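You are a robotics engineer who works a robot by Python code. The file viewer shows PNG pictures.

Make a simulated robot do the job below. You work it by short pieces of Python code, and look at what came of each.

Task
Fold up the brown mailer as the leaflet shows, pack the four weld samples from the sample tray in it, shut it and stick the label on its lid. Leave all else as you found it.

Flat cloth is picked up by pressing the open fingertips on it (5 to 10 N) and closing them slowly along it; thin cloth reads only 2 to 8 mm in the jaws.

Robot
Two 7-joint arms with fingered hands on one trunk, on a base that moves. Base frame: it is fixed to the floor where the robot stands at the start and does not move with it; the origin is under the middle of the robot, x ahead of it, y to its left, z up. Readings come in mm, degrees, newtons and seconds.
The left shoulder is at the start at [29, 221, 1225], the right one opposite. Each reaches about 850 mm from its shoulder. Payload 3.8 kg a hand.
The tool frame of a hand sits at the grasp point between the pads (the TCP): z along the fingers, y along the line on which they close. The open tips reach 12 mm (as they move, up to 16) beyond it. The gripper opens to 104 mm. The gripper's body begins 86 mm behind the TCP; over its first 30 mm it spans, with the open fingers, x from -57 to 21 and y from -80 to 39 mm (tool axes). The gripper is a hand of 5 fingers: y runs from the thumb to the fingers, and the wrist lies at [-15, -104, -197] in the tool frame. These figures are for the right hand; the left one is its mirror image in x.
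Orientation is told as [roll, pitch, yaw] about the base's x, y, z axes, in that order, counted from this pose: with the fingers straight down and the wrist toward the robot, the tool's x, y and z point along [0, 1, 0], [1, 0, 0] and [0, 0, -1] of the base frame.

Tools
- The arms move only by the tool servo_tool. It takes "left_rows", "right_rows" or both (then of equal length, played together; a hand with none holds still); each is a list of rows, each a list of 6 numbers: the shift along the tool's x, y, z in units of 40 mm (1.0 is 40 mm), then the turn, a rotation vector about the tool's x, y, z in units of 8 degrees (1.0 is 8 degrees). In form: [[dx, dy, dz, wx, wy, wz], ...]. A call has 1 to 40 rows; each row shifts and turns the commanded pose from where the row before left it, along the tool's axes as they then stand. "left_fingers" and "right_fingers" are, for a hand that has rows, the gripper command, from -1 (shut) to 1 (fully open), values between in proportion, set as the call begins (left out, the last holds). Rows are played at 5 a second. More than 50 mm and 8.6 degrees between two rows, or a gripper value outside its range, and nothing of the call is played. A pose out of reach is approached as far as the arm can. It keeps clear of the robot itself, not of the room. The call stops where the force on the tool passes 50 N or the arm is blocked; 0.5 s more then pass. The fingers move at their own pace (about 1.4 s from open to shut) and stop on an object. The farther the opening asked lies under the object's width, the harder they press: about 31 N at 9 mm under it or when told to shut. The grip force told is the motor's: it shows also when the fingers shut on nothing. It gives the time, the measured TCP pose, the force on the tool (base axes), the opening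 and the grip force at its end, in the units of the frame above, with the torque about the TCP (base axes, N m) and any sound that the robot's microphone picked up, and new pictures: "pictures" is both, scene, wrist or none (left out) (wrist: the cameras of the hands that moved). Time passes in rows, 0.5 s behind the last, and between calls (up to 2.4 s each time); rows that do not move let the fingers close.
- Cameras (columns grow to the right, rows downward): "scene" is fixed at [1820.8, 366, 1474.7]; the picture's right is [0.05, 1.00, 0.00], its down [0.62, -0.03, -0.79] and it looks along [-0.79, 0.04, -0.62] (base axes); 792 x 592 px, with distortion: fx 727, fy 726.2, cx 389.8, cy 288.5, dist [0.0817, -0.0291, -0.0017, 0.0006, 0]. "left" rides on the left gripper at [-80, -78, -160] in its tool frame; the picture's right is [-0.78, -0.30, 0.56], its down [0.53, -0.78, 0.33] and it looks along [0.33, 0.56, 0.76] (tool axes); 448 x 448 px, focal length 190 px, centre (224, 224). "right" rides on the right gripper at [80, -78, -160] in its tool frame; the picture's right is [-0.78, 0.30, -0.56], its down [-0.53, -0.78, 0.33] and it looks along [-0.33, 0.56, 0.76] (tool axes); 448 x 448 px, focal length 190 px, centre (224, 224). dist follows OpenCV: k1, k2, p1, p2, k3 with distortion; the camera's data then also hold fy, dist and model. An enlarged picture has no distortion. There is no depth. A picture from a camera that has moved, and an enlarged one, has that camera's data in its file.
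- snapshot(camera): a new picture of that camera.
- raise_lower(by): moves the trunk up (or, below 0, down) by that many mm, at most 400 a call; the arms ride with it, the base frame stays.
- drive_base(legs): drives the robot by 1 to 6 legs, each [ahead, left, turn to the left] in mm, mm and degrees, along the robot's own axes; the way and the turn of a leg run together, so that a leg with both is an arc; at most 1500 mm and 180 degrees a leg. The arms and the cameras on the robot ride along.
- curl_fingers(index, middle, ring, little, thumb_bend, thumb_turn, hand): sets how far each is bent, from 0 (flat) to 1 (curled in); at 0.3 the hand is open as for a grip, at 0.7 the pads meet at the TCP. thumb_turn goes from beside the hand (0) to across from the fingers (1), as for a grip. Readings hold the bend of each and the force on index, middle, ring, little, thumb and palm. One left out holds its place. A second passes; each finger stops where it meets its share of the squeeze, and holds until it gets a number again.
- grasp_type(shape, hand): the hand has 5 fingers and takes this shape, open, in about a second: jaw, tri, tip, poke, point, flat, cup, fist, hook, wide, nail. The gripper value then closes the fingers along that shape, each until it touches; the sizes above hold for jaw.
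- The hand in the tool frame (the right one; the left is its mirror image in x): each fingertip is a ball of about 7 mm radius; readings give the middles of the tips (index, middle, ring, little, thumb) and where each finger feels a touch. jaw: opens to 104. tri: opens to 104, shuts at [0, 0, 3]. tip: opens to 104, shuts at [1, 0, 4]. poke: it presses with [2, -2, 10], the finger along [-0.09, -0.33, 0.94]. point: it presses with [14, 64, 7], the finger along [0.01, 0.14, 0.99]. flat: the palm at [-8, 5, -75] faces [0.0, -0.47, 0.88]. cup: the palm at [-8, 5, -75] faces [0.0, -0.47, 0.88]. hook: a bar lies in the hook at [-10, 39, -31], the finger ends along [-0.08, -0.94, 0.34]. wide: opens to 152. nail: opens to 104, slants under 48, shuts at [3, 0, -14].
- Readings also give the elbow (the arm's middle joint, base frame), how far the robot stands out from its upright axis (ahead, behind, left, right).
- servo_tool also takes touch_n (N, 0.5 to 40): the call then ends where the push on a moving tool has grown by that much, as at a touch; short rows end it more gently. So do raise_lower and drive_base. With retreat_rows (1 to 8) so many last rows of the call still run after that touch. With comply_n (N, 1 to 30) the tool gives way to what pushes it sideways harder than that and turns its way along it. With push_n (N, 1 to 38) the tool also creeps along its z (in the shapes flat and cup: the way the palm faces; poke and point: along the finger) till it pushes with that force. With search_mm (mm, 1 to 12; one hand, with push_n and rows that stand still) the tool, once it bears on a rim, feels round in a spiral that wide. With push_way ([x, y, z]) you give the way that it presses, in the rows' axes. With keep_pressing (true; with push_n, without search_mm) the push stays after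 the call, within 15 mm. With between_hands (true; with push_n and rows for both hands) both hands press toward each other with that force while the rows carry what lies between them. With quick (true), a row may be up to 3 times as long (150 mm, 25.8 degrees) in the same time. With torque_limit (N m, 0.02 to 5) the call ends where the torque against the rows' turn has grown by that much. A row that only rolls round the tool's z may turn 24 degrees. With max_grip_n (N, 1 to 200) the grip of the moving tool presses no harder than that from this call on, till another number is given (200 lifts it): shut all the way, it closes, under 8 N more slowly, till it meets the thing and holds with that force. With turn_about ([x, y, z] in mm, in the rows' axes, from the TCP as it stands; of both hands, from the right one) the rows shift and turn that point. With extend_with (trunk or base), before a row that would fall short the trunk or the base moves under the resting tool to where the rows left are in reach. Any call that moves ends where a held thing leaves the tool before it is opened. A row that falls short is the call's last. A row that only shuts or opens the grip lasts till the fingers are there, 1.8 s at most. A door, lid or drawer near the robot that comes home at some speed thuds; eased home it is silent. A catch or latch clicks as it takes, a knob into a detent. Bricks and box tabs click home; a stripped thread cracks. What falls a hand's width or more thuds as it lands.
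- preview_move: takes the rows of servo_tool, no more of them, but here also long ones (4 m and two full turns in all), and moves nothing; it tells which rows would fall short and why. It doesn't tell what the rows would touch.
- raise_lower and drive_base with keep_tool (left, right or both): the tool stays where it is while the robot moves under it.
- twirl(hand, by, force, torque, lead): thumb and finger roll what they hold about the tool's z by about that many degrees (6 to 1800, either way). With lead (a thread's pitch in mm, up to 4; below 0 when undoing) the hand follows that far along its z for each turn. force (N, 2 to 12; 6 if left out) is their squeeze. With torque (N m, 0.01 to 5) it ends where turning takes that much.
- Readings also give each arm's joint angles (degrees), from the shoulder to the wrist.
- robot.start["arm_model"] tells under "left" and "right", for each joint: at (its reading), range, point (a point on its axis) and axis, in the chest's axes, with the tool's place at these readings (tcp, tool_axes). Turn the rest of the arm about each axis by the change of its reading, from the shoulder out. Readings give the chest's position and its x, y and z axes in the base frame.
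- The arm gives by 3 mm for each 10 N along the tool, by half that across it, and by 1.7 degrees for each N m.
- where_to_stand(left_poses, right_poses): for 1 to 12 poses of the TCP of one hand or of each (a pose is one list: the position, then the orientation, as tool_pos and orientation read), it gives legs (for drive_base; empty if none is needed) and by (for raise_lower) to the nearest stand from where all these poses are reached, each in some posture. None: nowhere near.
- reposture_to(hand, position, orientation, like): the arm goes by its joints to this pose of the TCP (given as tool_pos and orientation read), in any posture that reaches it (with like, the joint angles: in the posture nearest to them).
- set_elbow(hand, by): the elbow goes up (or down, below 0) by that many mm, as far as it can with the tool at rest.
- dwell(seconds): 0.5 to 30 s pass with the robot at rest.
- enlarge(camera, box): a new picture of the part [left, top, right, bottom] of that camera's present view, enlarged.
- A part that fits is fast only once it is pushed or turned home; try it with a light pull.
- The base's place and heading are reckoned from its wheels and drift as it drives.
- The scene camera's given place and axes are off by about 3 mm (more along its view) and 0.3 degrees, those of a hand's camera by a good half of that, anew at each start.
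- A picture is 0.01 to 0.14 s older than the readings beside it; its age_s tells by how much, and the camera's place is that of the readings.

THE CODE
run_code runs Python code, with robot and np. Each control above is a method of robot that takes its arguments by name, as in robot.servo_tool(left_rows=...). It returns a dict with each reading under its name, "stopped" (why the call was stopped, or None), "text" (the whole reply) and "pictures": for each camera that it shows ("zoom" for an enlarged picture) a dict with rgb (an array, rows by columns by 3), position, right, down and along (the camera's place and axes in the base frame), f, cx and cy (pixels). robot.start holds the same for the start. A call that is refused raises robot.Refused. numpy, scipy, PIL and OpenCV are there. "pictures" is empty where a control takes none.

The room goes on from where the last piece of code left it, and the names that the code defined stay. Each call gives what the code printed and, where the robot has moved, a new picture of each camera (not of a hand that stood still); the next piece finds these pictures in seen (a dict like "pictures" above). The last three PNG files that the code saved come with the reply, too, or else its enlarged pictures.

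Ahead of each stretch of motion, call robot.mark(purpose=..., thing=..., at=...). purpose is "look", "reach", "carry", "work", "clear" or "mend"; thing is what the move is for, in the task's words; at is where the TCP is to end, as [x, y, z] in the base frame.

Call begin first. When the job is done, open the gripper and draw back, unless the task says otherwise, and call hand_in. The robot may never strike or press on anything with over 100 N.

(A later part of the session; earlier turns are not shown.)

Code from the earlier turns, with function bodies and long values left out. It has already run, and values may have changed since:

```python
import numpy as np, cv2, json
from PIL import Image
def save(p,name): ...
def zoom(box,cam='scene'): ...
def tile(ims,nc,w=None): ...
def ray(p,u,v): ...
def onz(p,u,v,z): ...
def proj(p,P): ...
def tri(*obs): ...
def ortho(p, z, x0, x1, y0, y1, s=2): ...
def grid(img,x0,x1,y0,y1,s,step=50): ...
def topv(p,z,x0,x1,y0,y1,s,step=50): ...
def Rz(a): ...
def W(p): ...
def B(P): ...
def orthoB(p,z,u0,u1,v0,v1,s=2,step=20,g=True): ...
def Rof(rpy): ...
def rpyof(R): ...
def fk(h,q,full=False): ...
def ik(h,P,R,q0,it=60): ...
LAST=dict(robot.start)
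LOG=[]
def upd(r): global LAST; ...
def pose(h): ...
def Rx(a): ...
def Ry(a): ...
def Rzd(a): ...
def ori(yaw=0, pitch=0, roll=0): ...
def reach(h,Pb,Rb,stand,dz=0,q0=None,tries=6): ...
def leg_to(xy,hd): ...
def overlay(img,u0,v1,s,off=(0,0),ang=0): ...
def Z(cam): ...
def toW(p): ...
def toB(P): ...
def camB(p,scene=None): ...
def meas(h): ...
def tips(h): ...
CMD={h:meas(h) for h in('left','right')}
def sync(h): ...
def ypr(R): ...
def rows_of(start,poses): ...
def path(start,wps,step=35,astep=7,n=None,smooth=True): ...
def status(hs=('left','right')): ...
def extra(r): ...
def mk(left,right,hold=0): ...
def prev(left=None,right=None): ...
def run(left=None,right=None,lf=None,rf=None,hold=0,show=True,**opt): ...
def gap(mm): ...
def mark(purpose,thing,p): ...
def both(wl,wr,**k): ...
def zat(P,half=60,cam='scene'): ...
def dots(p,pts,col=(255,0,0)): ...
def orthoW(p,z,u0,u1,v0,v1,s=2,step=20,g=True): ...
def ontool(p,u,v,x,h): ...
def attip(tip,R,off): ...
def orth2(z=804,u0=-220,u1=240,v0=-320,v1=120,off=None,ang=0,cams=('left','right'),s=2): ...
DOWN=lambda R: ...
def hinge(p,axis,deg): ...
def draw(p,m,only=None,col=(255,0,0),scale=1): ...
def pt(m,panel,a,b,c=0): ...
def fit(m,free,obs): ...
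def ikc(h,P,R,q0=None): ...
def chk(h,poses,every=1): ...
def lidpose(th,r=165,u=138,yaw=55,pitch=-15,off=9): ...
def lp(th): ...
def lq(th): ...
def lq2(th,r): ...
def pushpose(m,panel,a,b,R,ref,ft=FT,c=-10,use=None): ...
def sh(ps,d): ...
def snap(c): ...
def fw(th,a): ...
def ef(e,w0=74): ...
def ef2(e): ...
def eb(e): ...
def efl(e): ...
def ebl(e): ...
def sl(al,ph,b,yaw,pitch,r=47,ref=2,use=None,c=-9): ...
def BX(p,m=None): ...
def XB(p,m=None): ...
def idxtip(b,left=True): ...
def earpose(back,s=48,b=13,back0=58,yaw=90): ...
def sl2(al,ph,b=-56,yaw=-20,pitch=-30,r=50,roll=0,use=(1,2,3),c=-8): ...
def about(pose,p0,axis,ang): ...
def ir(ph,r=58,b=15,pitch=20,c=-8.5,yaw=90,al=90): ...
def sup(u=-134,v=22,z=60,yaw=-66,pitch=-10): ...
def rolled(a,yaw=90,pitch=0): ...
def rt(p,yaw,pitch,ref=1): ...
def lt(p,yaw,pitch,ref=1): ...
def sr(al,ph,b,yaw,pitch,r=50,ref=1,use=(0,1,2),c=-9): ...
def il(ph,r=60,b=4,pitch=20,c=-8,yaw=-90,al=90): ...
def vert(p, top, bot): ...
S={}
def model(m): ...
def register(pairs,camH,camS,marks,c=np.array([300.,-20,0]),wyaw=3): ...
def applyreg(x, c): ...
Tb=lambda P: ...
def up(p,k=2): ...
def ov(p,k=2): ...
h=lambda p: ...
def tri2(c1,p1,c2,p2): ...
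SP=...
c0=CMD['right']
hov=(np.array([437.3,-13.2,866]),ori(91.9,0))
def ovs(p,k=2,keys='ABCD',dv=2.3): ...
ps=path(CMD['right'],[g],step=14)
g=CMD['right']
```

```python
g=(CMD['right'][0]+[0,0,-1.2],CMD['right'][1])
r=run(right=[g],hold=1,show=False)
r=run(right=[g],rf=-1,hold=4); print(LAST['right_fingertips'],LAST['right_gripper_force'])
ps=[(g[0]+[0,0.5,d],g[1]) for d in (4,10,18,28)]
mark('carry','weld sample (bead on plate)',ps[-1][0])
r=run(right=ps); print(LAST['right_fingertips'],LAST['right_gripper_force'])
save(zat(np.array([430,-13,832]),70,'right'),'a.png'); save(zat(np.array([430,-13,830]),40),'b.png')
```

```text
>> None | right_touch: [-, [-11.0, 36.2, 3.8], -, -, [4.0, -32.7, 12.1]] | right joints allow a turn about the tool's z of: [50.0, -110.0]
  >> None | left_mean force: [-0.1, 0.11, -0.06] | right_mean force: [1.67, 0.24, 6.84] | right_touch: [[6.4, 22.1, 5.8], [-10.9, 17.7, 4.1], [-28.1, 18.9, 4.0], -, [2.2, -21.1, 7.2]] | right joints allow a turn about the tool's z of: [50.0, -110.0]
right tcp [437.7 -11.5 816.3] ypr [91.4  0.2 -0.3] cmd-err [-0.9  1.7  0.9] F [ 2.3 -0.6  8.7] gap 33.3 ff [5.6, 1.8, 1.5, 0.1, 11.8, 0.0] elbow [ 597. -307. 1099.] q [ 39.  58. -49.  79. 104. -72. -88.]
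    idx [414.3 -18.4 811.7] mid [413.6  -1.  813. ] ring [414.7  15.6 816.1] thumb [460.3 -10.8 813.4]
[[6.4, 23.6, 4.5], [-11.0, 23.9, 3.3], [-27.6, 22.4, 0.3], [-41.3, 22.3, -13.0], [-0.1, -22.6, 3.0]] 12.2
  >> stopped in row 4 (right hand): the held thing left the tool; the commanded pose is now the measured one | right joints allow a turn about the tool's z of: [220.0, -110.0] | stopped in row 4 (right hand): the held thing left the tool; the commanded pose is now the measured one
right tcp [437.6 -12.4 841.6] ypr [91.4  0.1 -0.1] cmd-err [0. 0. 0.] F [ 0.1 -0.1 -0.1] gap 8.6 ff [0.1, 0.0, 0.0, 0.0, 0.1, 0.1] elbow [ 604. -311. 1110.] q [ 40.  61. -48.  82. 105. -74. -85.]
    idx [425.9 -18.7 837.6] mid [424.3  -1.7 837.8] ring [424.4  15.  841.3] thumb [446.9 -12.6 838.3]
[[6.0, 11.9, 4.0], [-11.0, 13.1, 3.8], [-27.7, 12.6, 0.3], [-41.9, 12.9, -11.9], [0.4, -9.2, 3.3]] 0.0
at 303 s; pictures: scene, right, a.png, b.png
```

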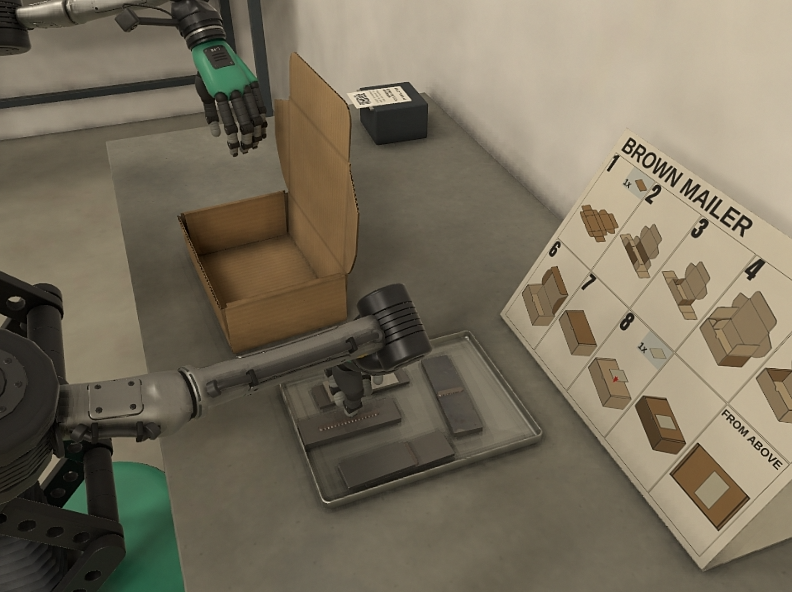

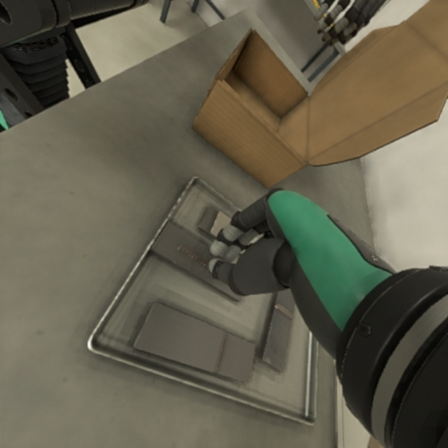

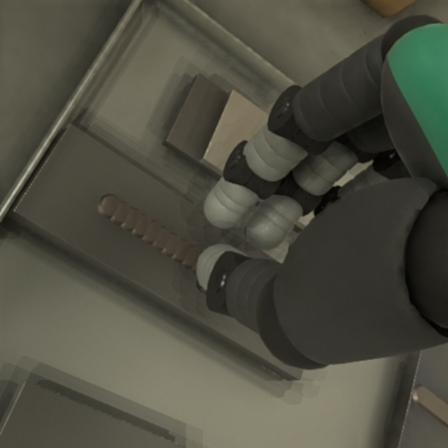

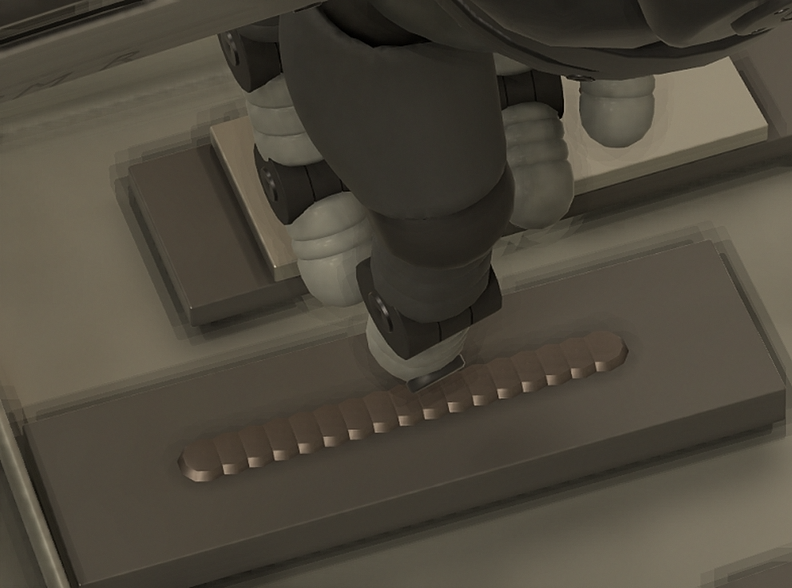

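```python
mark('mend','weld sample (bead on plate)',[438.5,-13,801])
r=upd(robot.grasp_type(shape='nail',hand='right')); extra(r); print(LAST['right_fingertips'])
sync('right')
g=(np.array([437.5,-11,826]),ori(91.5,0))
r=run(right=[CMD['right']]*4+path(CMD['right'],[g],step=8),rf=gap(42)); print(LAST['right_fingertips'],LAST['right_bend'])
rB=zat(np.array([436,-13,815]),80,'right'); Image.fromarray(ovs(rB)).save('a.png'); zB=zat(np.array([436,-13,825]),42); save(zB,'b.png')
save(zat(tips('right')[0],14,'left'),'c.png')
```

```text
[[1.1, 56.9, 2.9], [-9.6, -6.0, -44.0], [-24.2, -9.0, -51.7], [-36.0, -7.4, -58.8], [0.0, -57.7, 1.8]]
  >> None | right joints allow a turn about the tool's z of: [220.0, -110.0]
right tcp [437.4 -10.4 826.1] ypr [91.4  0.1 -0.1] cmd-err [-0.1  0.6  0.1] F [-0.   0.2  0.5] gap 42.0 ff [0.0, 0.0, 0.0, 0.0, 0.0, 0.1] elbow [ 597. -308. 1103.] q [ 40.  59. -48.  80. 104. -73. -86.]
    idx [410.  -11.8 840.4] mid [ 4.413e+02 -7.000e-01  8.732e+02] ring [443.2  14.2 881. ] thumb [466.1 -10.8 841.6]
[[0.7, 27.4, -14.3], [-9.7, -4.2, -47.1], [-24.6, -6.4, -54.8], [-37.2, -7.9, -62.1], [1.0, -28.7, -15.5]] [0.64, 0.93, 0.95, 0.96, 0.42, 1.0]
at 307 s; pictures: scene, right, a.png, b.png, c.png
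```

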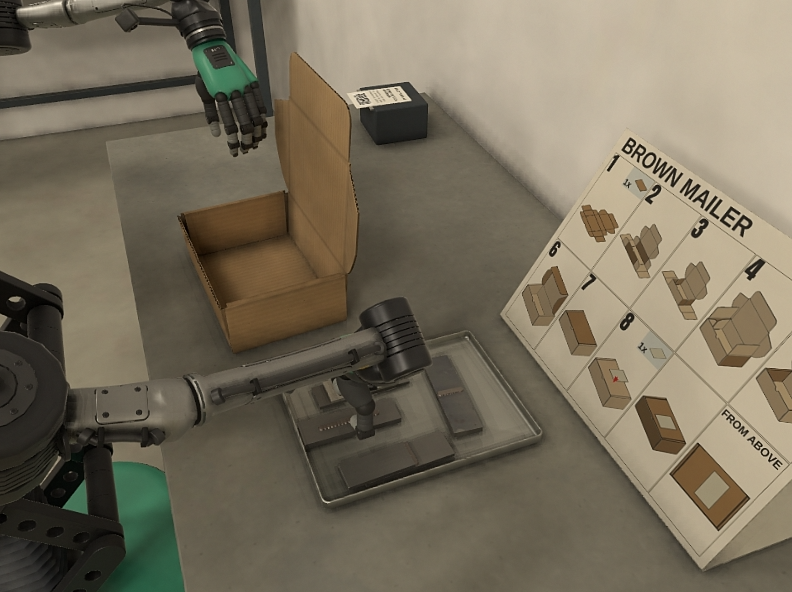

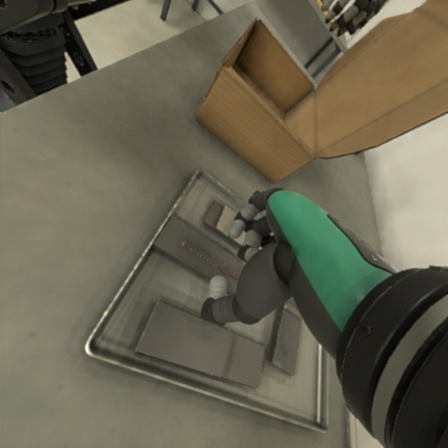

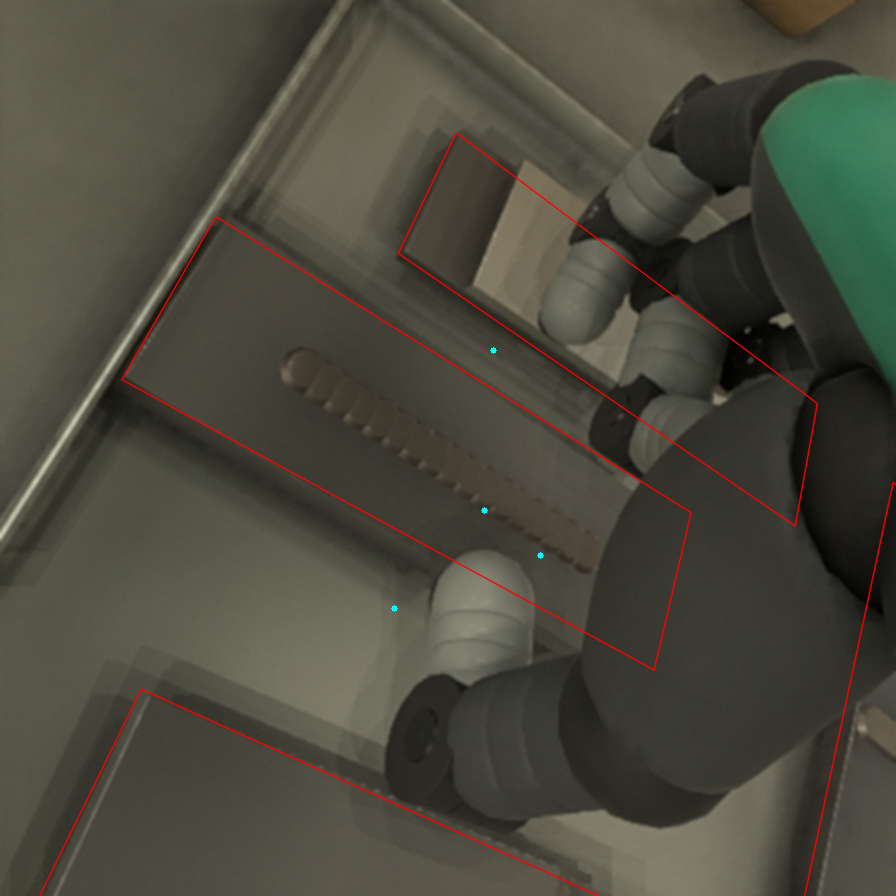

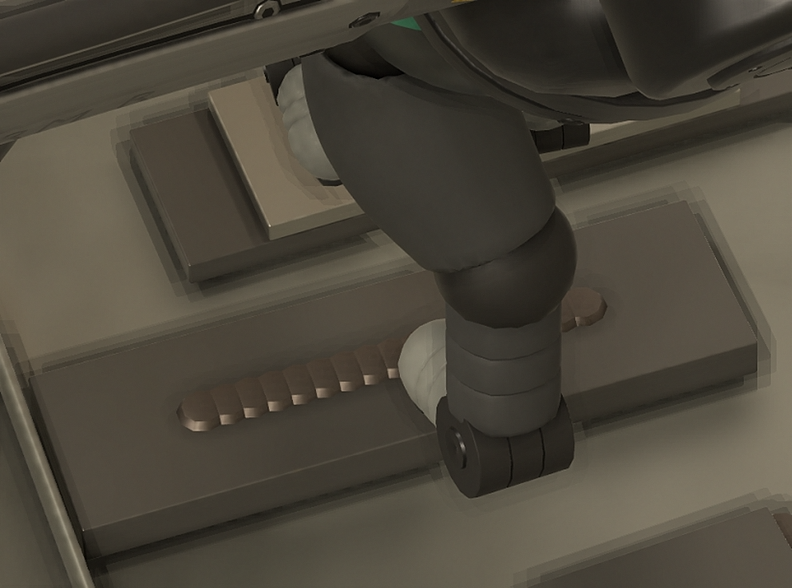

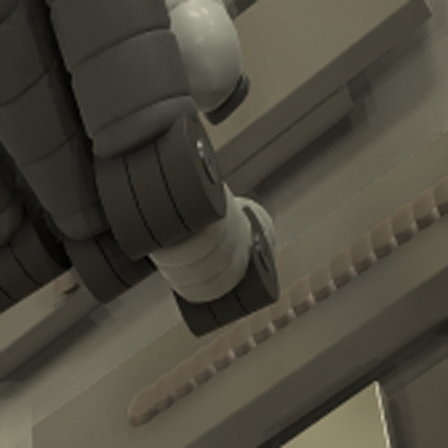

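```python
g=(np.array([439,-12.3,805]),ori(91.6,0))
mark('reach','weld sample (bead on plate)',[445,-12.3,799])
r=run(right=path(CMD['right'],[g],step=8))
ps=[(g[0]+[d,0,0],g[1]) for d in (0,1.5,3,4.5,6,6,6,6)]
r=run(right=ps,push_n=3); print(LAST['right_fingertips'])
Image.fromarray(ovs(zat(np.array([436,-13,812]),80,'right'))).save('a.png'); save(zat(np.array([440,-13,815]),36),'b.png')
```

```text
>> None | right joints allow a turn about the tool's z of: [50.0, -110.0]
right tcp [440.2 -12.  806.1] ypr [91.4  0.1 -0.1] cmd-err [1.2 0.3 1.1] F [-0.3 -0.3 -0.1] gap 42.0 ff [0.0, 0.0, 0.0, 0.0, 0.1, 0.0] elbow [ 591. -310. 1092.] q [ 38.  57. -49.  77. 104. -72. -89.]
    idx [412.8 -13.3 820.4] mid [444.1  -2.3 853.2] ring [445.9  12.7 861. ] thumb [468.9 -12.3 821.6]
  >> None | left_mean force: [-0.14, 0.07, -0.03] | right_mean force: [-1.73, -0.92, 2.93] | right_touch: [[0.1, 23.1, -10.1], -, -, -, [-0.6, -47.9, -11.8]] | right joints allow a turn about the tool's z of: [50.0, -100.0]
right tcp [444.5 -12.8 802.7] ypr [91.4  0.  -0.2] cmd-err [0. 0. 0.] F [-2.7  0.5  2.6] gap 42.1 ff [3.0, 0.1, 0.1, 0.0, 0.8, 0.1] elbow [ 593. -309. 1092.] q [ 38.  57. -48.  76. 104. -72. -90.]
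    idx [416.5 -15.5 815.6] mid [448.5  -3.2 849.8] ring [450.4  11.7 857.6] thumb [473.3 -13.2 818.2]
[[1.9, 28.1, -12.9], [-9.7, -4.2, -47.1], [-24.6, -6.4, -54.8], [-37.2, -7.9, -62.1], [1.0, -28.7, -15.5]]
at 310 s; pictures: scene, right, a.png, b.png
```

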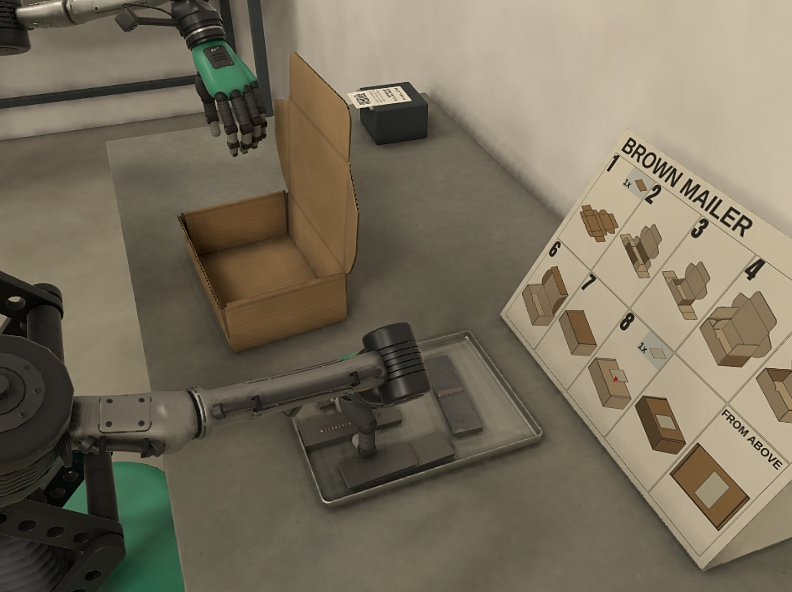

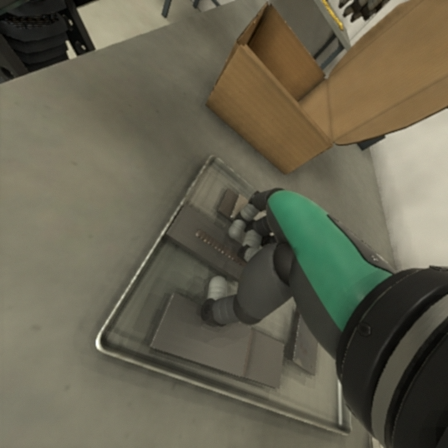

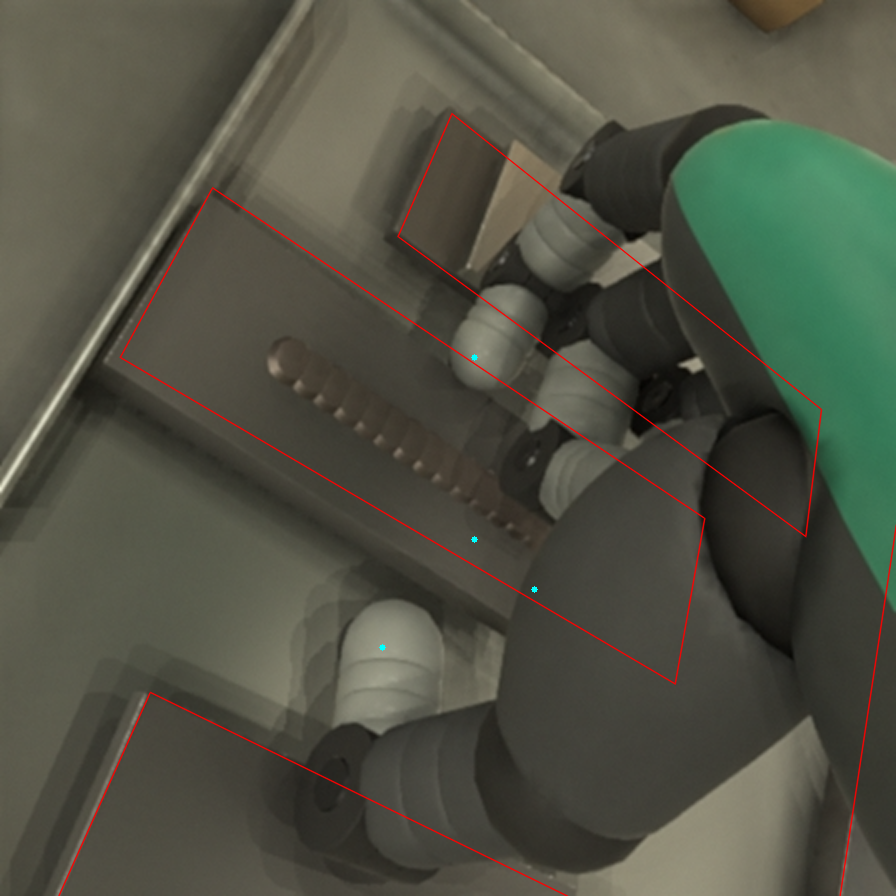

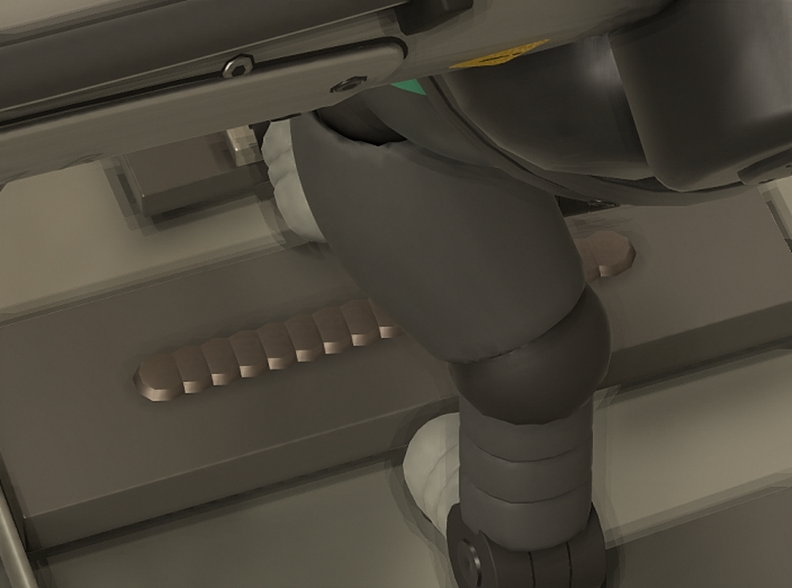

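```python
import inspect
status()
p=snap('right'); Image.fromarray(ovs(p,2)).save('r.png')
s=snap('scene'); save(s,'s.png')
print(proj(s,[440,-13,810]))
z=camB(robot.enlarge(camera='scene',box=[230,290,362,389])['pictures']['zoom'],True) if False else None
print(S); print(SP)
```

```text
left tcp [-60.6 -41.9 956.9] ypr [-75.   -0.2  -0.8] cmd-err [ 0.4  2.7 -0.6] F [ 0.2  0.3 -0.2] gap 58.3 ff [0.0, 0.0, 0.1, 0.0, 0.0, 0.1] elbow [-318. -336. 1089.] q [ 33.  56. -29. 111.  89. -76. -42.]
    idx [-23.1 -38.4 954.1] mid [-28.  -22.1 953. ] ring [-31.1  -6.7 956.3] thumb [-97.5 -51.6 953.4]
right tcp [444.5 -12.8 802.7] ypr [91.4  0.  -0.2] cmd-err [0. 0. 0.] F [-2.7  0.5  2.6] gap 42.1 ff [3.0, 0.1, 0.1, 0.0, 0.8, 0.1] elbow [ 593. -309. 1092.] q [ 38.  57. -48.  76. 104. -72. -90.]
    idx [416.5 -15.5 815.6] mid [448.5  -3.2 849.8] ring [450.4  11.7 857.6] thumb [473.3 -13.2 818.2]
[[351.66154724 422.35634871]]
{'A': [array([367.35742217, -41.49272097, 810.        ]), array([402.45702891, -41.08007226, 810.        ]), array([401.64951757,  77.78548474, 810.        ]), array([366.4632413 ,  77.60139319, 810.        ])], 'Atop': [array([367.25153733, -26.62218369, 814.        ]), array([402.67070816, -26.2780887 , 814.        ]), array([402.17983702,  62.77038697, 814.        ]), array([366.77081843,  62.82908943, 814.        ])], 'B': [array([421.04759208, -75.86889423, 814.        ]), array([455.91601128, -74.40317931, 814.        ]), array([452.10725244,  43.99816588, 814.        ]), array([417.02140879,  43.50810953, 814.        ])], 'C': [array([495.54651077, -48.07036536, 815.        ]), array([530.80821256, -47.14605808, 815.        ]), array([526.71258546,  82.09713981, 809.5       ]), array([491.96974652,  81.30496113, 809.5       ])], 'D': [array([374.78936203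, 105.51608944, 813.        ]), array([501.72838207,  93.08410065, 813.        ]), array([506.11337495, 128.25631172, 813.        ]), array([378.04970272, 141.10620376, 813.        ])]}
{'A': (array([384.2,  20.6]), 0.4), 'B': (array([436.3, -13.2]), 1.9), 'C': (array([511.5,  19.5]), 1.7), 'D': (array([440.2, 119.2]), -5.6)}
at 310 s; pictures: r.png, s.png
```

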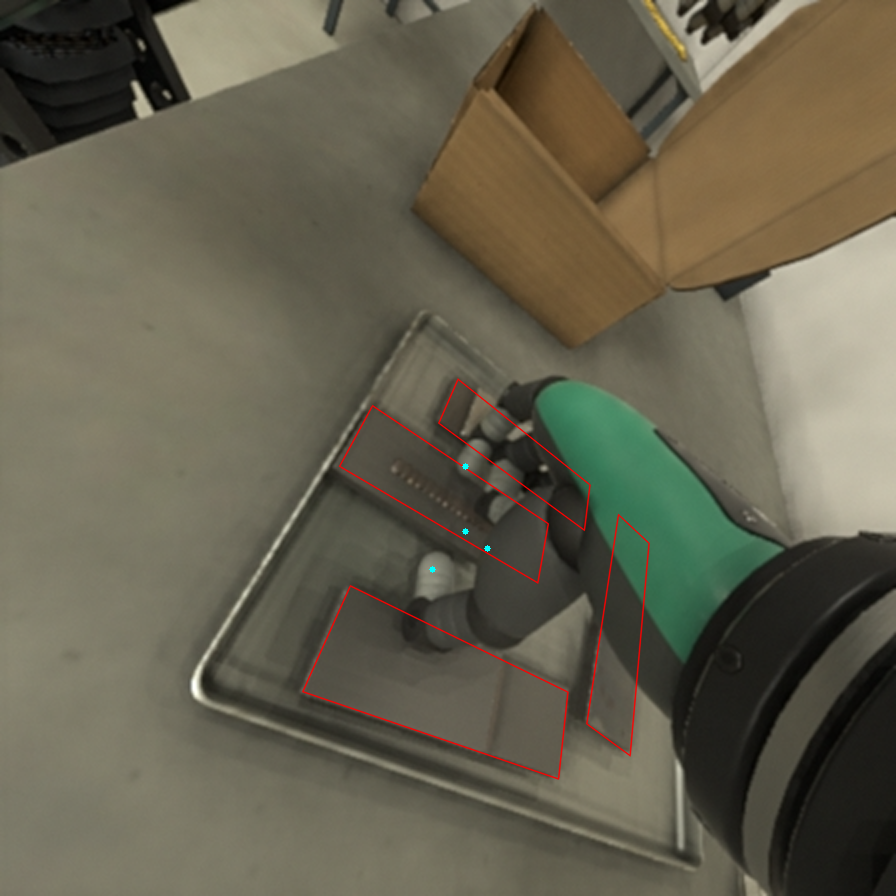

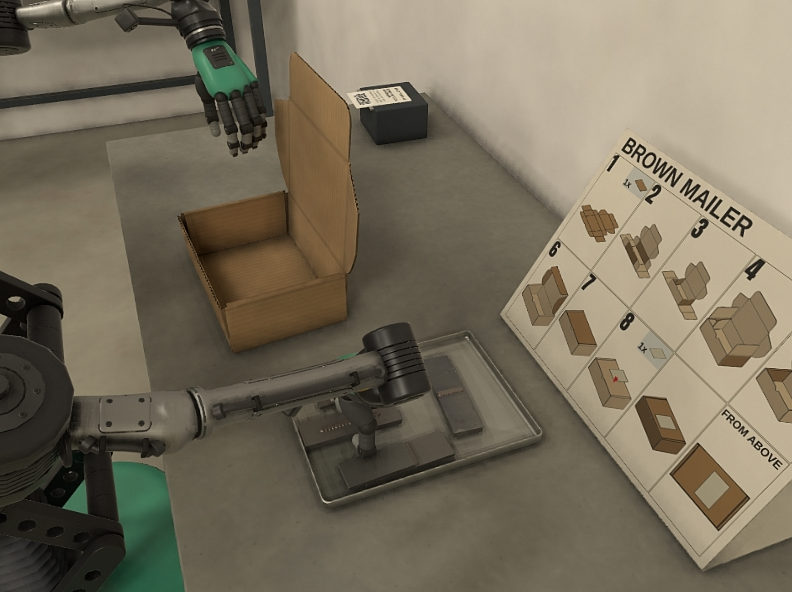

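```python
print([ (k,LAST[k]) for k in LAST if k.startswith('right') and ('touch' in k or 'bend' in k)])
P,R=meas('right')
tg=np.array([437.5,-12.8,P[2]])
mark('reach','weld sample',[437.5,-12.8,799])
r=run(right=path(CMD['right'],[(tg,ori(91.4,0))],n=3),hold=6,push_n=3)
print(r['text'])
Image.fromarray(ovs(snap('right'),2)).save('r.png')
```

```text
[('right_bend', [0.63, 0.93, 0.95, 0.96, 0.41, 1.0]), ('right_touch', [[0.1, 23.1, -10.1], None, None, None, [-0.6, -47.9, -11.8]])]
  >> None | left_mean force: [0.03, 0.07, -0.19] | right_mean force: [0.9, 0.1, 3.1] | right_touch: [[-0.2, 40.1, -11.6], -, -, -, [-0.5, -53.0, -13.3]] | right joints allow a turn about the tool's z of: [60.0, -100.0]
right tcp [439.9 -12.4 801.2] ypr [91.9 -0.2  0.3] cmd-err [0. 0. 0.] F [ 1.  -1.3  2.5] gap 42.1 ff [2.5, 0.0, 0.1, 0.0, 1.2, 0.1] elbow [ 589. -306. 1090.] q [ 39.  56. -49.  76. 104. -72. -90.]
    idx [412.5 -14.6 815.5] mid [444.   -2.3 848.2] ring [445.7  12.7 855.8] thumb [468.7 -12.4 816.6]
t: 311.8
left_tool_pos: [779.1, 150.8, 957.0]
left_orientation: [-0.8, -0.1, 32.8]
left_ft_force: [1.1, -0.2, -0.5]
left_mean force: [0.03, 0.07, -0.19]
left_wrist_torque: [0.02, -0.01, 0.02]
left_finger_gap: 58.3
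left_gripper_force: 0.0
left_shape: jaw
left_bend: [0.47, 0.47, 0.47, 0.47, 0.49, 1.0]
left_finger forces: [0.0, 0.0, 0.0, 0.0, 0.1, 0.0]
left_fingertips: [[-6.3, 37.1, 3.0], [10.8, 36.5, 3.9], [26.4, 37.5, 0.4], [43.4, 40.4, -11.6], [0.2, -38.2, 3.4]]
left_joint angles: [32.7, 56.3, -28.6, 110.8, 89.0, -76.5, -41.7]
left_elbow: [624.0, -207.8, 1089.1]
right_tool_pos: [1246.2, 332.2, 801.2]
right_orientation: [0.3, -0.2, -160.3]
right_ft_force: [1.3, -0.9, 2.5]
right_mean force: [0.9, 0.1, 3.1]
right_wrist_torque: [-0.01, 0.01, 0.04]
right_finger_gap: 42.1
right_gripper_force: 0.1
right_shape: nail
right_bend: [0.63, 0.93, 0.95, 0.96, 0.41, 1.0]
right_finger forces: [2.5, 0.0, 0.1, 0.0, 1.2, 0.1]
right_fingertips: [[1.4, 27.6, -14.2], [-9.7, -4.2, -47.1], [-24.6, -6.4, -54.8], [-37.2, -7.9, -62.1], [1.0, -28.7, -15.5]]
right_touch: [[-0.2, 40.1, -11.6], -, -, -, [-0.5, -53.0, -13.3]]
right_joint angles: [38.7, 56.3, -48.6, 75.8, 103.7, -72.5, -89.7]
right_elbow: [1478.4, 98.7, 1090.2]
right joints allow a turn about the tool's z of: [60.0, -100.0]
trunk travel left (down, up): [-300.0, 156.0]
robot x, y, heading: [1100.6, -189.2, 109.0]
stands out: [507.0, 387.0, 536.0, 520.0]
chest position: [1101.6, -198.2, 1228.5]
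chest axes: [[-0.324, 0.9438, -0.0658], [-0.9458, -0.3247, -0.0001], [-0.0214, 0.0622, 0.9978]]
at 312 s; pictures: scene, right, r.png
```

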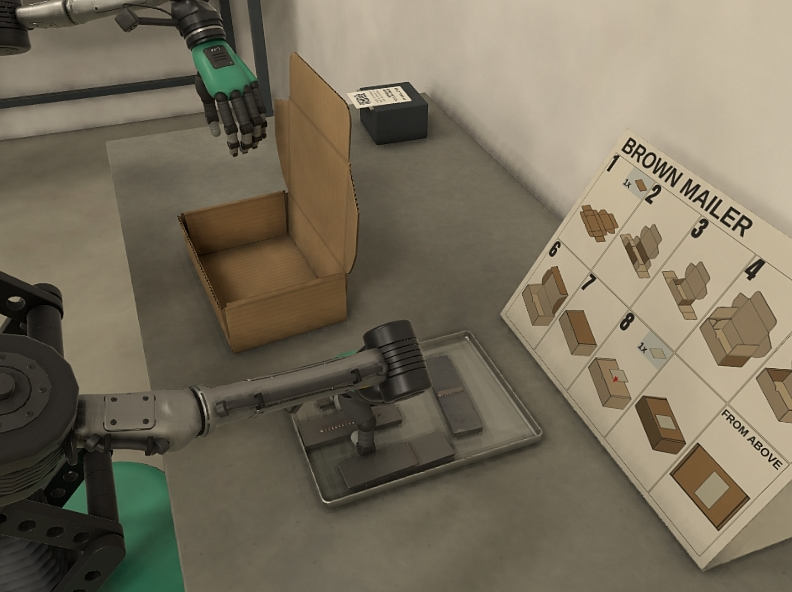

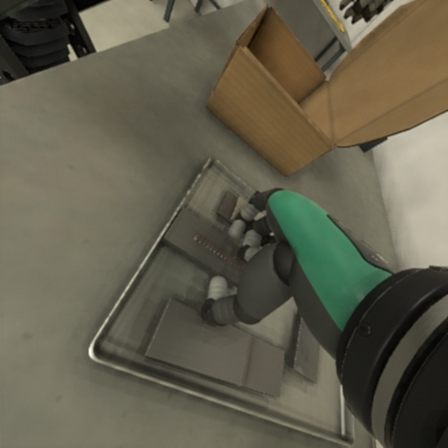

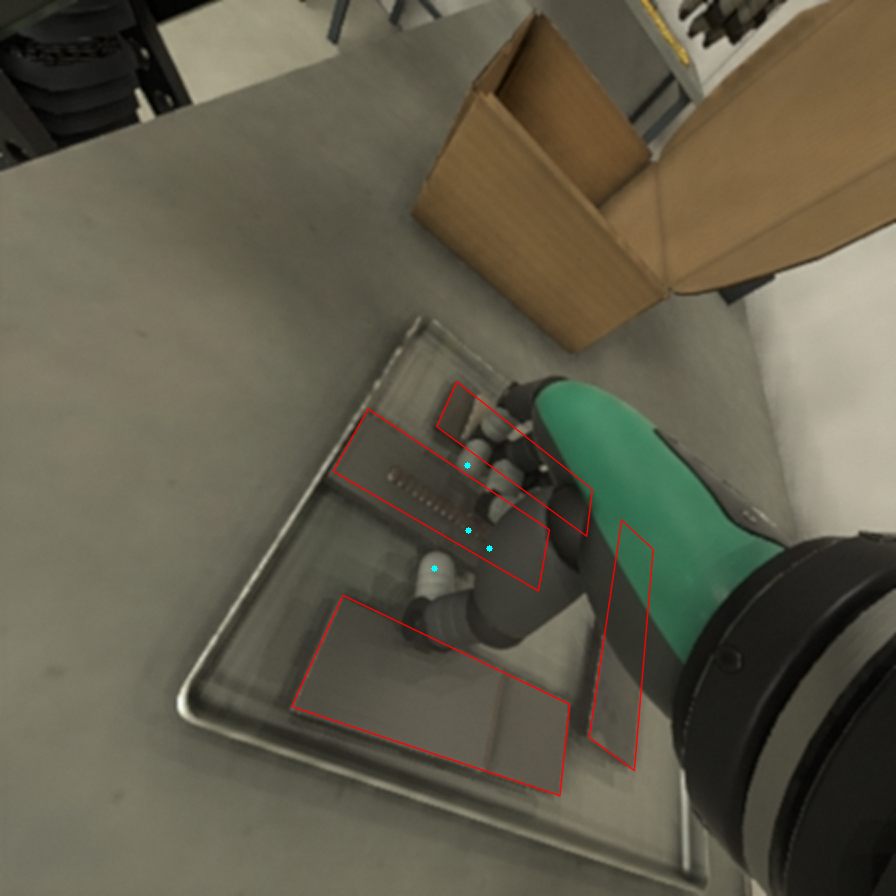

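```python
P,R=meas('right')
tg=np.array([428.5,-12.8,P[2]])
mark('reach','weld sample',[429.5,-12.8,798])
r=run(right=path(CMD['right'],[(tg,ori(91.4,0))],n=5),hold=6,push_n=5)
def touches(hh):
    P,R=meas(hh)
    return [None if t is None else (P+R@np.array(t)).round(1) for t in LAST[hh+'_touch']]
print(touches('right'))
Image.fromarray(ovs(snap('right'),2)).save('r.png')
```

```text
>> None | left_mean force: [0.09, -0.23, 0.07] | right_mean force: [3.27, 0.95, 5.15] | right_touch: [[-0.1, 40.2, -11.9], -, -, -, [0.3, -23.5, -11.0]] | right joints allow a turn about the tool's z of: [230.0, -110.0]
right tcp [429.6 -12.8 800.4] ypr [91.2 -0.5 -0.1] cmd-err [0. 0. 0.] F [3.9 0.  5.6] gap 41.9 ff [5.4, 0.0, 0.0, 0.2, 1.1, 0.0] elbow [ 589. -305. 1085.] q [ 38.  56. -49.  78. 103. -71. -88.]
    idx [402.2 -14.8 814.8] mid [434.1  -3.1 847.5] ring [436.   11.9 855.2] thumb [458.5 -13.2 815.6]
[array([389.6, -13.5, 812.7]), None, None, None, array([453.2, -12.6, 811.2])]
at 314 s; pictures: scene, right, r.png
```

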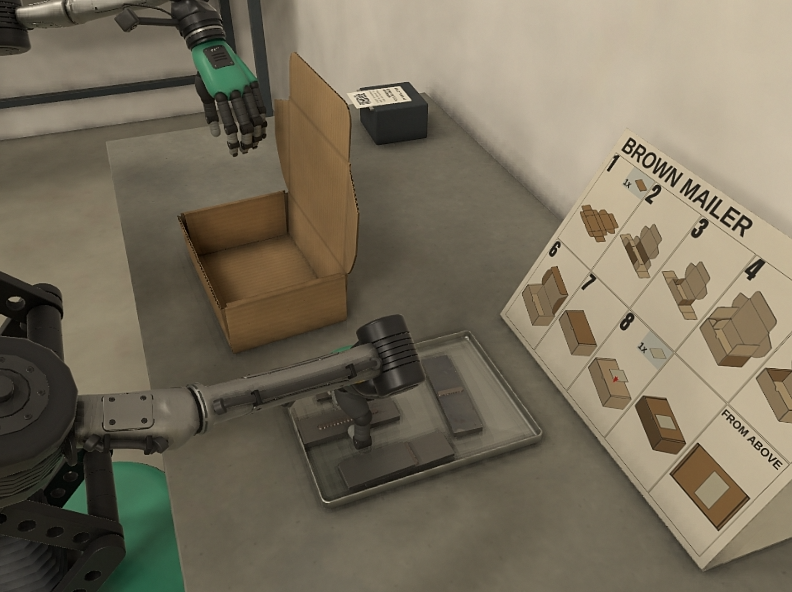

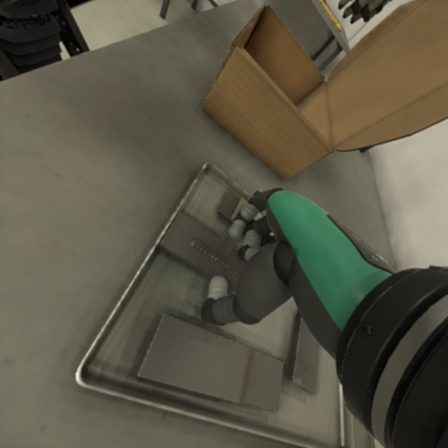

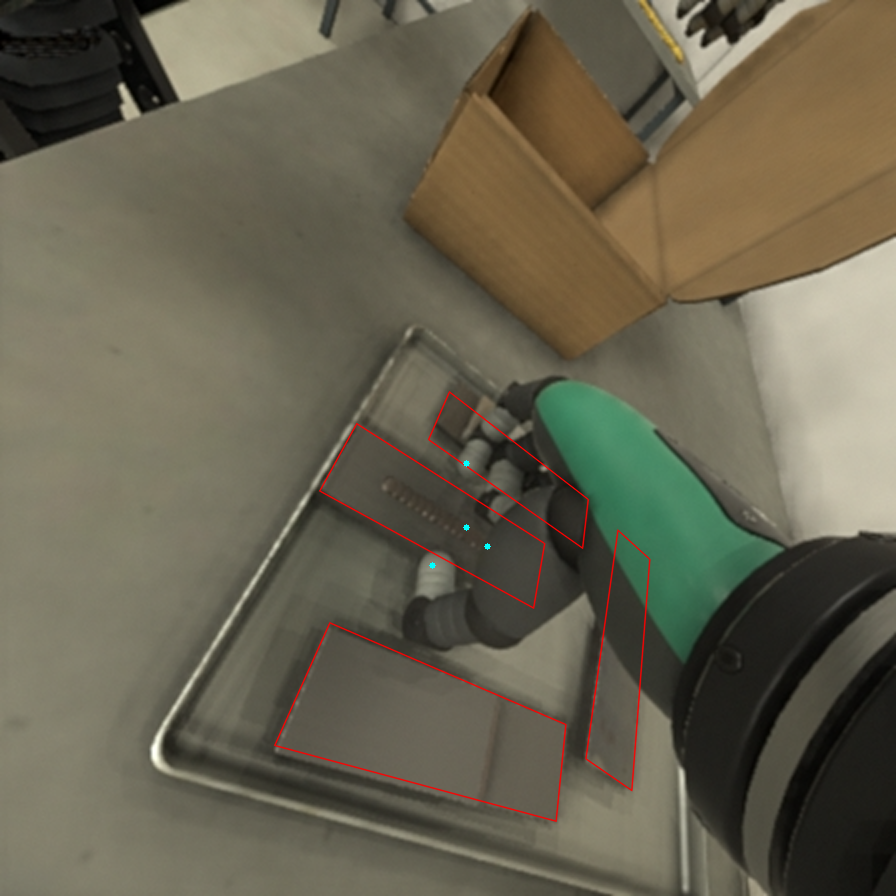

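```python
P,R=meas('right')
tg=np.array([434.8,-12.8,P[2]])
mark('reach','weld sample',[434.8,-12.8,797])
r=run(right=path(CMD['right'],[(tg,ori(91.4,0))],n=2),hold=8,push_n=4,rf=gap(37.5))
print(touches('right'),LAST['right_fingertips'])
Image.fromarray(ovs(snap('right'),2)).save('r.png')
```

```text
>> None | left_mean force: [-0.11, 0.07, 0.17] | right_mean force: [1.01, 0.11, 3.61] | right_touch: [[-0.3, 44.3, -12.9], -, -, -, -] | right joints allow a turn about the tool's z of: [230.0, -110.0]
right tcp [433.1 -12.2 799.8] ypr [91.3  0.   0.1] cmd-err [0. 0. 0.] F [ 1.3 -0.6  4.4] gap 37.7 ff [5.5, 0.0, 0.0, 0.0, 0.0, 0.0] elbow [ 589. -305. 1085.] q [ 38.  56. -49.  77. 103. -71. -88.]
    idx [407.5 -13.8 812.4] mid [437.1  -2.3 846.9] ring [439.9  13.2 856.1] thumb [460.4 -13.  814.8]
[array([388.8, -12.8, 812.7]), None, None, None, None] [[1.1, 25.6, -12.6], [-9.7, -4.2, -47.1], [-25.1, -7.4, -56.3], [-35.4, -7.8, -61.7], [1.4, -27.3, -15.0]]
at 316 s; pictures: scene, right, r.png
```

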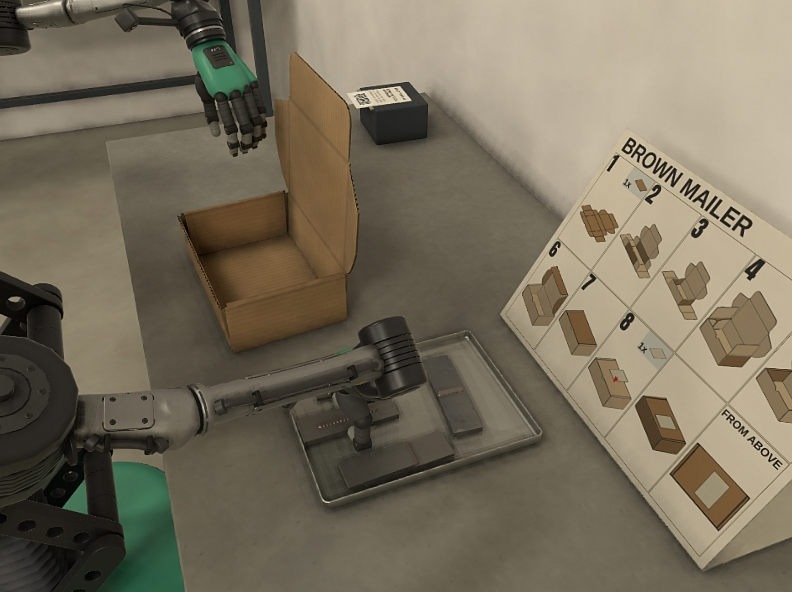

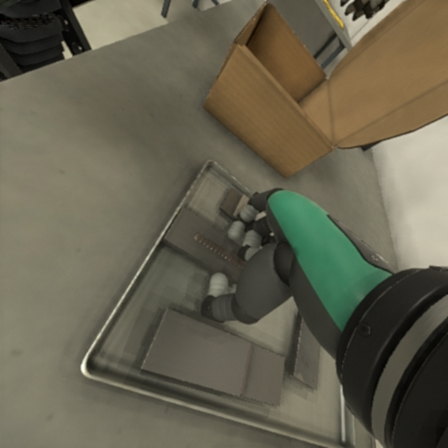

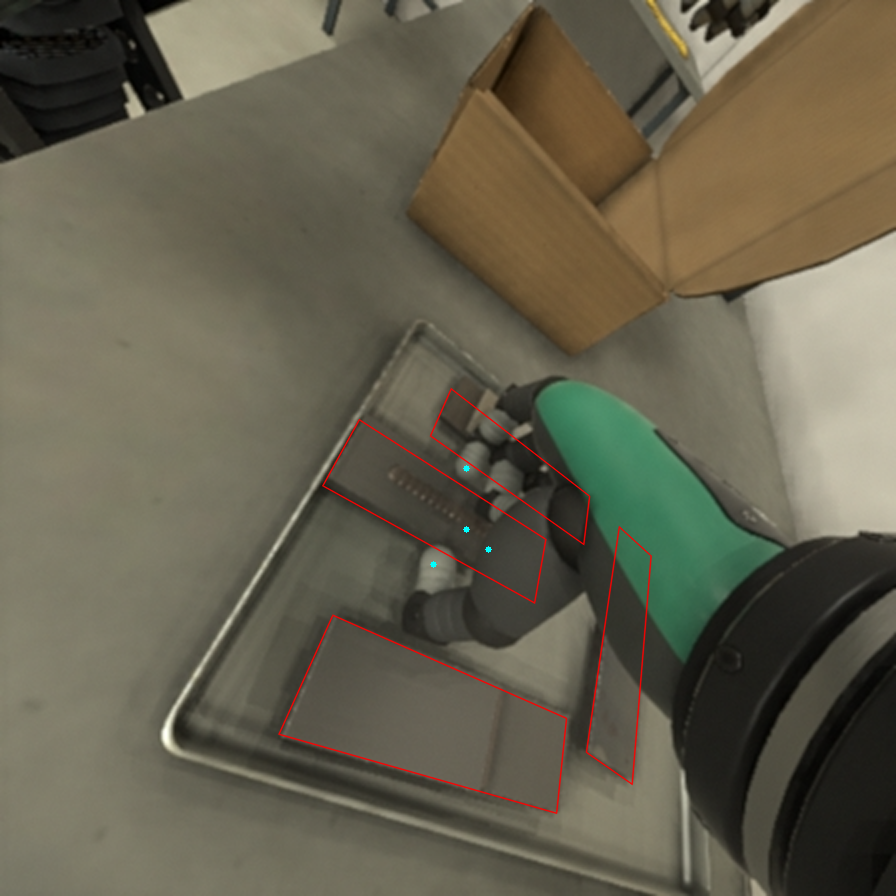

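```python
print(len(LOG))
for i,l in enumerate(LOG[-16:]):
    if 'right_tool_pos' not in l: continue
    print('---',len(LOG)-16+i,l.get('t'),l.get('right_shape'),'gap',l.get('right_finger_gap'),'grip',l.get('right_gripper_force'),'ff',l.get('right_finger forces'),'F',l.get('right_mean force',l.get('right_ft_force')),l.get('stopped'))
    old=dict(LAST); LAST.update(l)
    P,R=meas('right'); T=tips('right')
    print('   tcp',P.round(1),ypr(R).round(1),'tips',T[[0,1,2,4]].round(1).tolist())
    if l.get('right_touch'): print('   touch',[None if t is None else (P+R@np.array(t)).round(1).tolist() for t in l['right_touch']])
    LAST.clear(); LAST.update(old)
```

```text
132
--- 116 289.0 jaw gap 20.8 grip 0.1 ff [0.0, 0.0, 0.0, 0.1, 0.0, 0.1] F [0.07, -0.21, 0.26] None
   tcp [254.1 -48.7 900.6] [93.2 -0.2 -0.1] tips [[200.2, -58.5, 896.8], [250.5, -38.0, 897.0], [236.1, -21.7, 899.5], [258.3, -48.0, 897.8]]
--- 117 293.3 jaw gap 0.0 grip 5.6 ff [3.3, 10.8, 2.4, 0.0, 4.2, 0.0] F [-0.9, -1.11, 12.37] None
   tcp [249.4 -47.2 887.2] [93.4 -0.6 -0.7] tips [[241.5, -53.9, 882.6], [250.4, -36.4, 886.0], [246.0, -20.2, 887.9], [256.9, -47.4, 883.4]]
   touch [[245.4, -53.1, 878.9], [249.7, -39.0, 880.6], [247.5, -23.5, 880.9], None, [252.4, -46.2, 879.8]]
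--- 118 295.5 jaw gap 40.7 grip 0.0 ff [0.0, 0.0, 0.1, 0.0, 0.0, 0.1] F [1.1, -0.6, 0.0] None
   tcp [441.5 -14.  860.4] [92.1  0.5  0.9] tips [[413.4, -21.4, 856.0], [414.1, -3.8, 856.3], [411.3, 11.7, 859.8], [470.2, -13.2, 857.8]]
--- 119 296.6 jaw gap 40.7 grip 0.1 ff [0.1, 0.0, 0.0, 0.0, 0.0, 0.0] F [0.4, -0.1, -1.4] None
   tcp [438.  -13.5 821.4] [91.5 -0.1  0. ] tips [[409.8, -20.5, 817.1], [410.6, -3.0, 817.7], [408.1, 12.5, 821.6], [466.6, -13.0, 818.5]]
--- 120 297.7 jaw gap 41.7 grip 0.1 ff [0.7, 1.6, 0.0, 0.0, 0.1, 0.1] F [-0.17, -0.41, 0.78] None
   tcp [437.7 -13.4 818.7] [91.5 -0.2  0. ] tips [[409.5, -20.4, 814.5], [408.9, -3.1, 814.5], [407.8, 12.6, 818.9], [466.3, -12.9, 815.7]]
   touch [[414.7, -20.1, 812.6], [406.3, -2.2, 813.2], None, None, None]
--- 121 299.0 jaw gap 41.7 grip 0.0 ff [0.1, 3.6, 0.1, 0.0, 1.1, 0.0] F [0.03, 0.43, 3.49] None
   tcp [438.7 -13.2 816.6] [91.5 -0.3 -0.1] tips [[410.4, -20.2, 812.4], [411.5, -2.8, 813.2], [408.7, 12.8, 816.9], [467.2, -12.6, 813.5]]
   touch [None, [403.5, -3.1, 813.0], None, None, [471.0, -17.1, 804.3]]
--- 122 299.5 jaw gap 41.5 grip 0.0 ff [0.1, 5.2, 0.1, 0.0, 1.8, 0.0] F [0.4, -0.3, 7.2] None
   tcp [438.7 -13.1 816.6] [91.5 -0.4 -0.2] tips [[410.4, -20.1, 812.5], [411.5, -2.7, 813.2], [408.7, 12.9, 817.0], [467.3, -12.5, 813.5]]
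   touch [None, [402.2, -3.0, 813.1], None, None, [471.4, -16.2, 804.3]]
--- 123 301.4 jaw gap 33.3 grip 12.2 ff [5.6, 1.8, 1.5, 0.1, 11.8, 0.0] F [1.67, 0.24, 6.84] None
   tcp [437.7 -11.5 816.3] [91.4  0.2 -0.3] tips [[414.3, -18.4, 811.7], [413.6, -1.0, 813.0], [414.7, 15.6, 816.1], [460.3, -10.8, 813.4]]
   touch [[415.8, -18.4, 810.4], [419.8, -1.0, 812.2], [418.2, 16.2, 812.4], None, [458.9, -13.2, 809.2]]
--- 124 303.1 jaw gap 8.6 grip 0.0 ff [0.1, 0.0, 0.0, 0.0, 0.1, 0.1] F [0.1, -0.1, -0.1] stopped in row 4 (right hand): the held thing left the tool; the commanded pose is now the measured one
   tcp [437.6 -12.4 841.6] [91.4  0.1 -0.1] tips [[425.9, -18.7, 837.6], [424.3, -1.7, 837.8], [424.4, 15.0, 841.3], [446.9, -12.6, 838.3]]
--- 125 304.2 nail gap 93.3 grip 0.1 ff [0.1, 0.0, 0.0, 0.0, 0.0, 0.1] F [0.9, -0.2, 0.4] None
   tcp [437.6 -12.3 841.5] [91.4  0.1 -0.2] tips [[380.7, -14.7, 838.5], [443.3, -2.7, 885.5], [445.9, 11.9, 893.3], [495.3, -10.9, 839.8]]
--- 126 306.7 nail gap 42.0 grip 0.1 ff [0.0, 0.0, 0.0, 0.0, 0.0, 0.1] F [-0.1, 0.2, 0.5] None
   tcp [437.4 -10.4 826.1] [91.4  0.1 -0.1] tips [[410.0, -11.8, 840.4], [441.3, -0.7, 873.2], [443.2, 14.2, 881.0], [466.1, -10.8, 841.6]]
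--- 127 307.8 nail gap 42.0 grip 0.1 ff [0.0, 0.0, 0.0, 0.0, 0.1, 0.0] F [-0.2, -0.4, -0.1] None
   tcp [440.2 -12.  806.1] [91.4  0.1 -0.1] tips [[412.8, -13.3, 820.4], [444.1, -2.3, 853.2], [445.9, 12.7, 861.0], [468.9, -12.3, 821.6]]
--- 128 309.8 nail gap 42.1 grip 0.1 ff [3.0, 0.1, 0.1, 0.0, 0.8, 0.1] F [-1.73, -0.92, 2.93] None
   tcp [444.5 -12.8 802.7] [91.4  0.  -0.2] tips [[416.5, -15.5, 815.6], [448.5, -3.2, 849.8], [450.4, 11.7, 857.6], [473.3, -13.2, 818.2]]
   touch [[421.4, -13.5, 812.8], None, None, None, [492.4, -11.2, 814.5]]
--- 129 311.8 nail gap 42.1 grip 0.1 ff [2.5, 0.0, 0.1, 0.0, 1.2, 0.1] F [0.9, 0.1, 3.1] None
   tcp [439.9 -12.4 801.2] [91.9 -0.2  0.3] tips [[412.5, -14.6, 815.5], [444.0, -2.3, 848.2], [445.7, 12.7, 855.8], [468.7, -12.4, 816.6]]
   touch [[399.9, -13.5, 812.9], None, None, None, [492.9, -10.1, 814.3]]
--- 130 314.2 nail gap 41.9 grip 0.1 ff [5.4, 0.0, 0.0, 0.2, 1.1, 0.0] F [3.27, 0.95, 5.15] None
   tcp [429.6 -12.8 800.4] [91.2 -0.5 -0.1] tips [[402.2, -14.8, 814.8], [434.1, -3.1, 847.5], [436.0, 11.9, 855.2], [458.5, -13.2, 815.6]]
   touch [[389.6, -13.5, 812.7], None, None, None, [453.2, -12.6, 811.2]]
--- 131 316.4 nail gap 37.7 grip 0.1 ff [5.5, 0.0, 0.0, 0.0, 0.0, 0.0] F [1.01, 0.11, 3.61] None
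   tcp [433.1 -12.2 799.8] [91.3  0.   0.1] tips [[407.5, -13.8, 812.4], [437.1, -2.3, 846.9], [439.9, 13.2, 856.1], [460.4, -13.0, 814.8]]
   touch [[388.8, -12.8, 812.7], None, None, None, None]
at 316 s; pictures: none, as the robot has not moved
```

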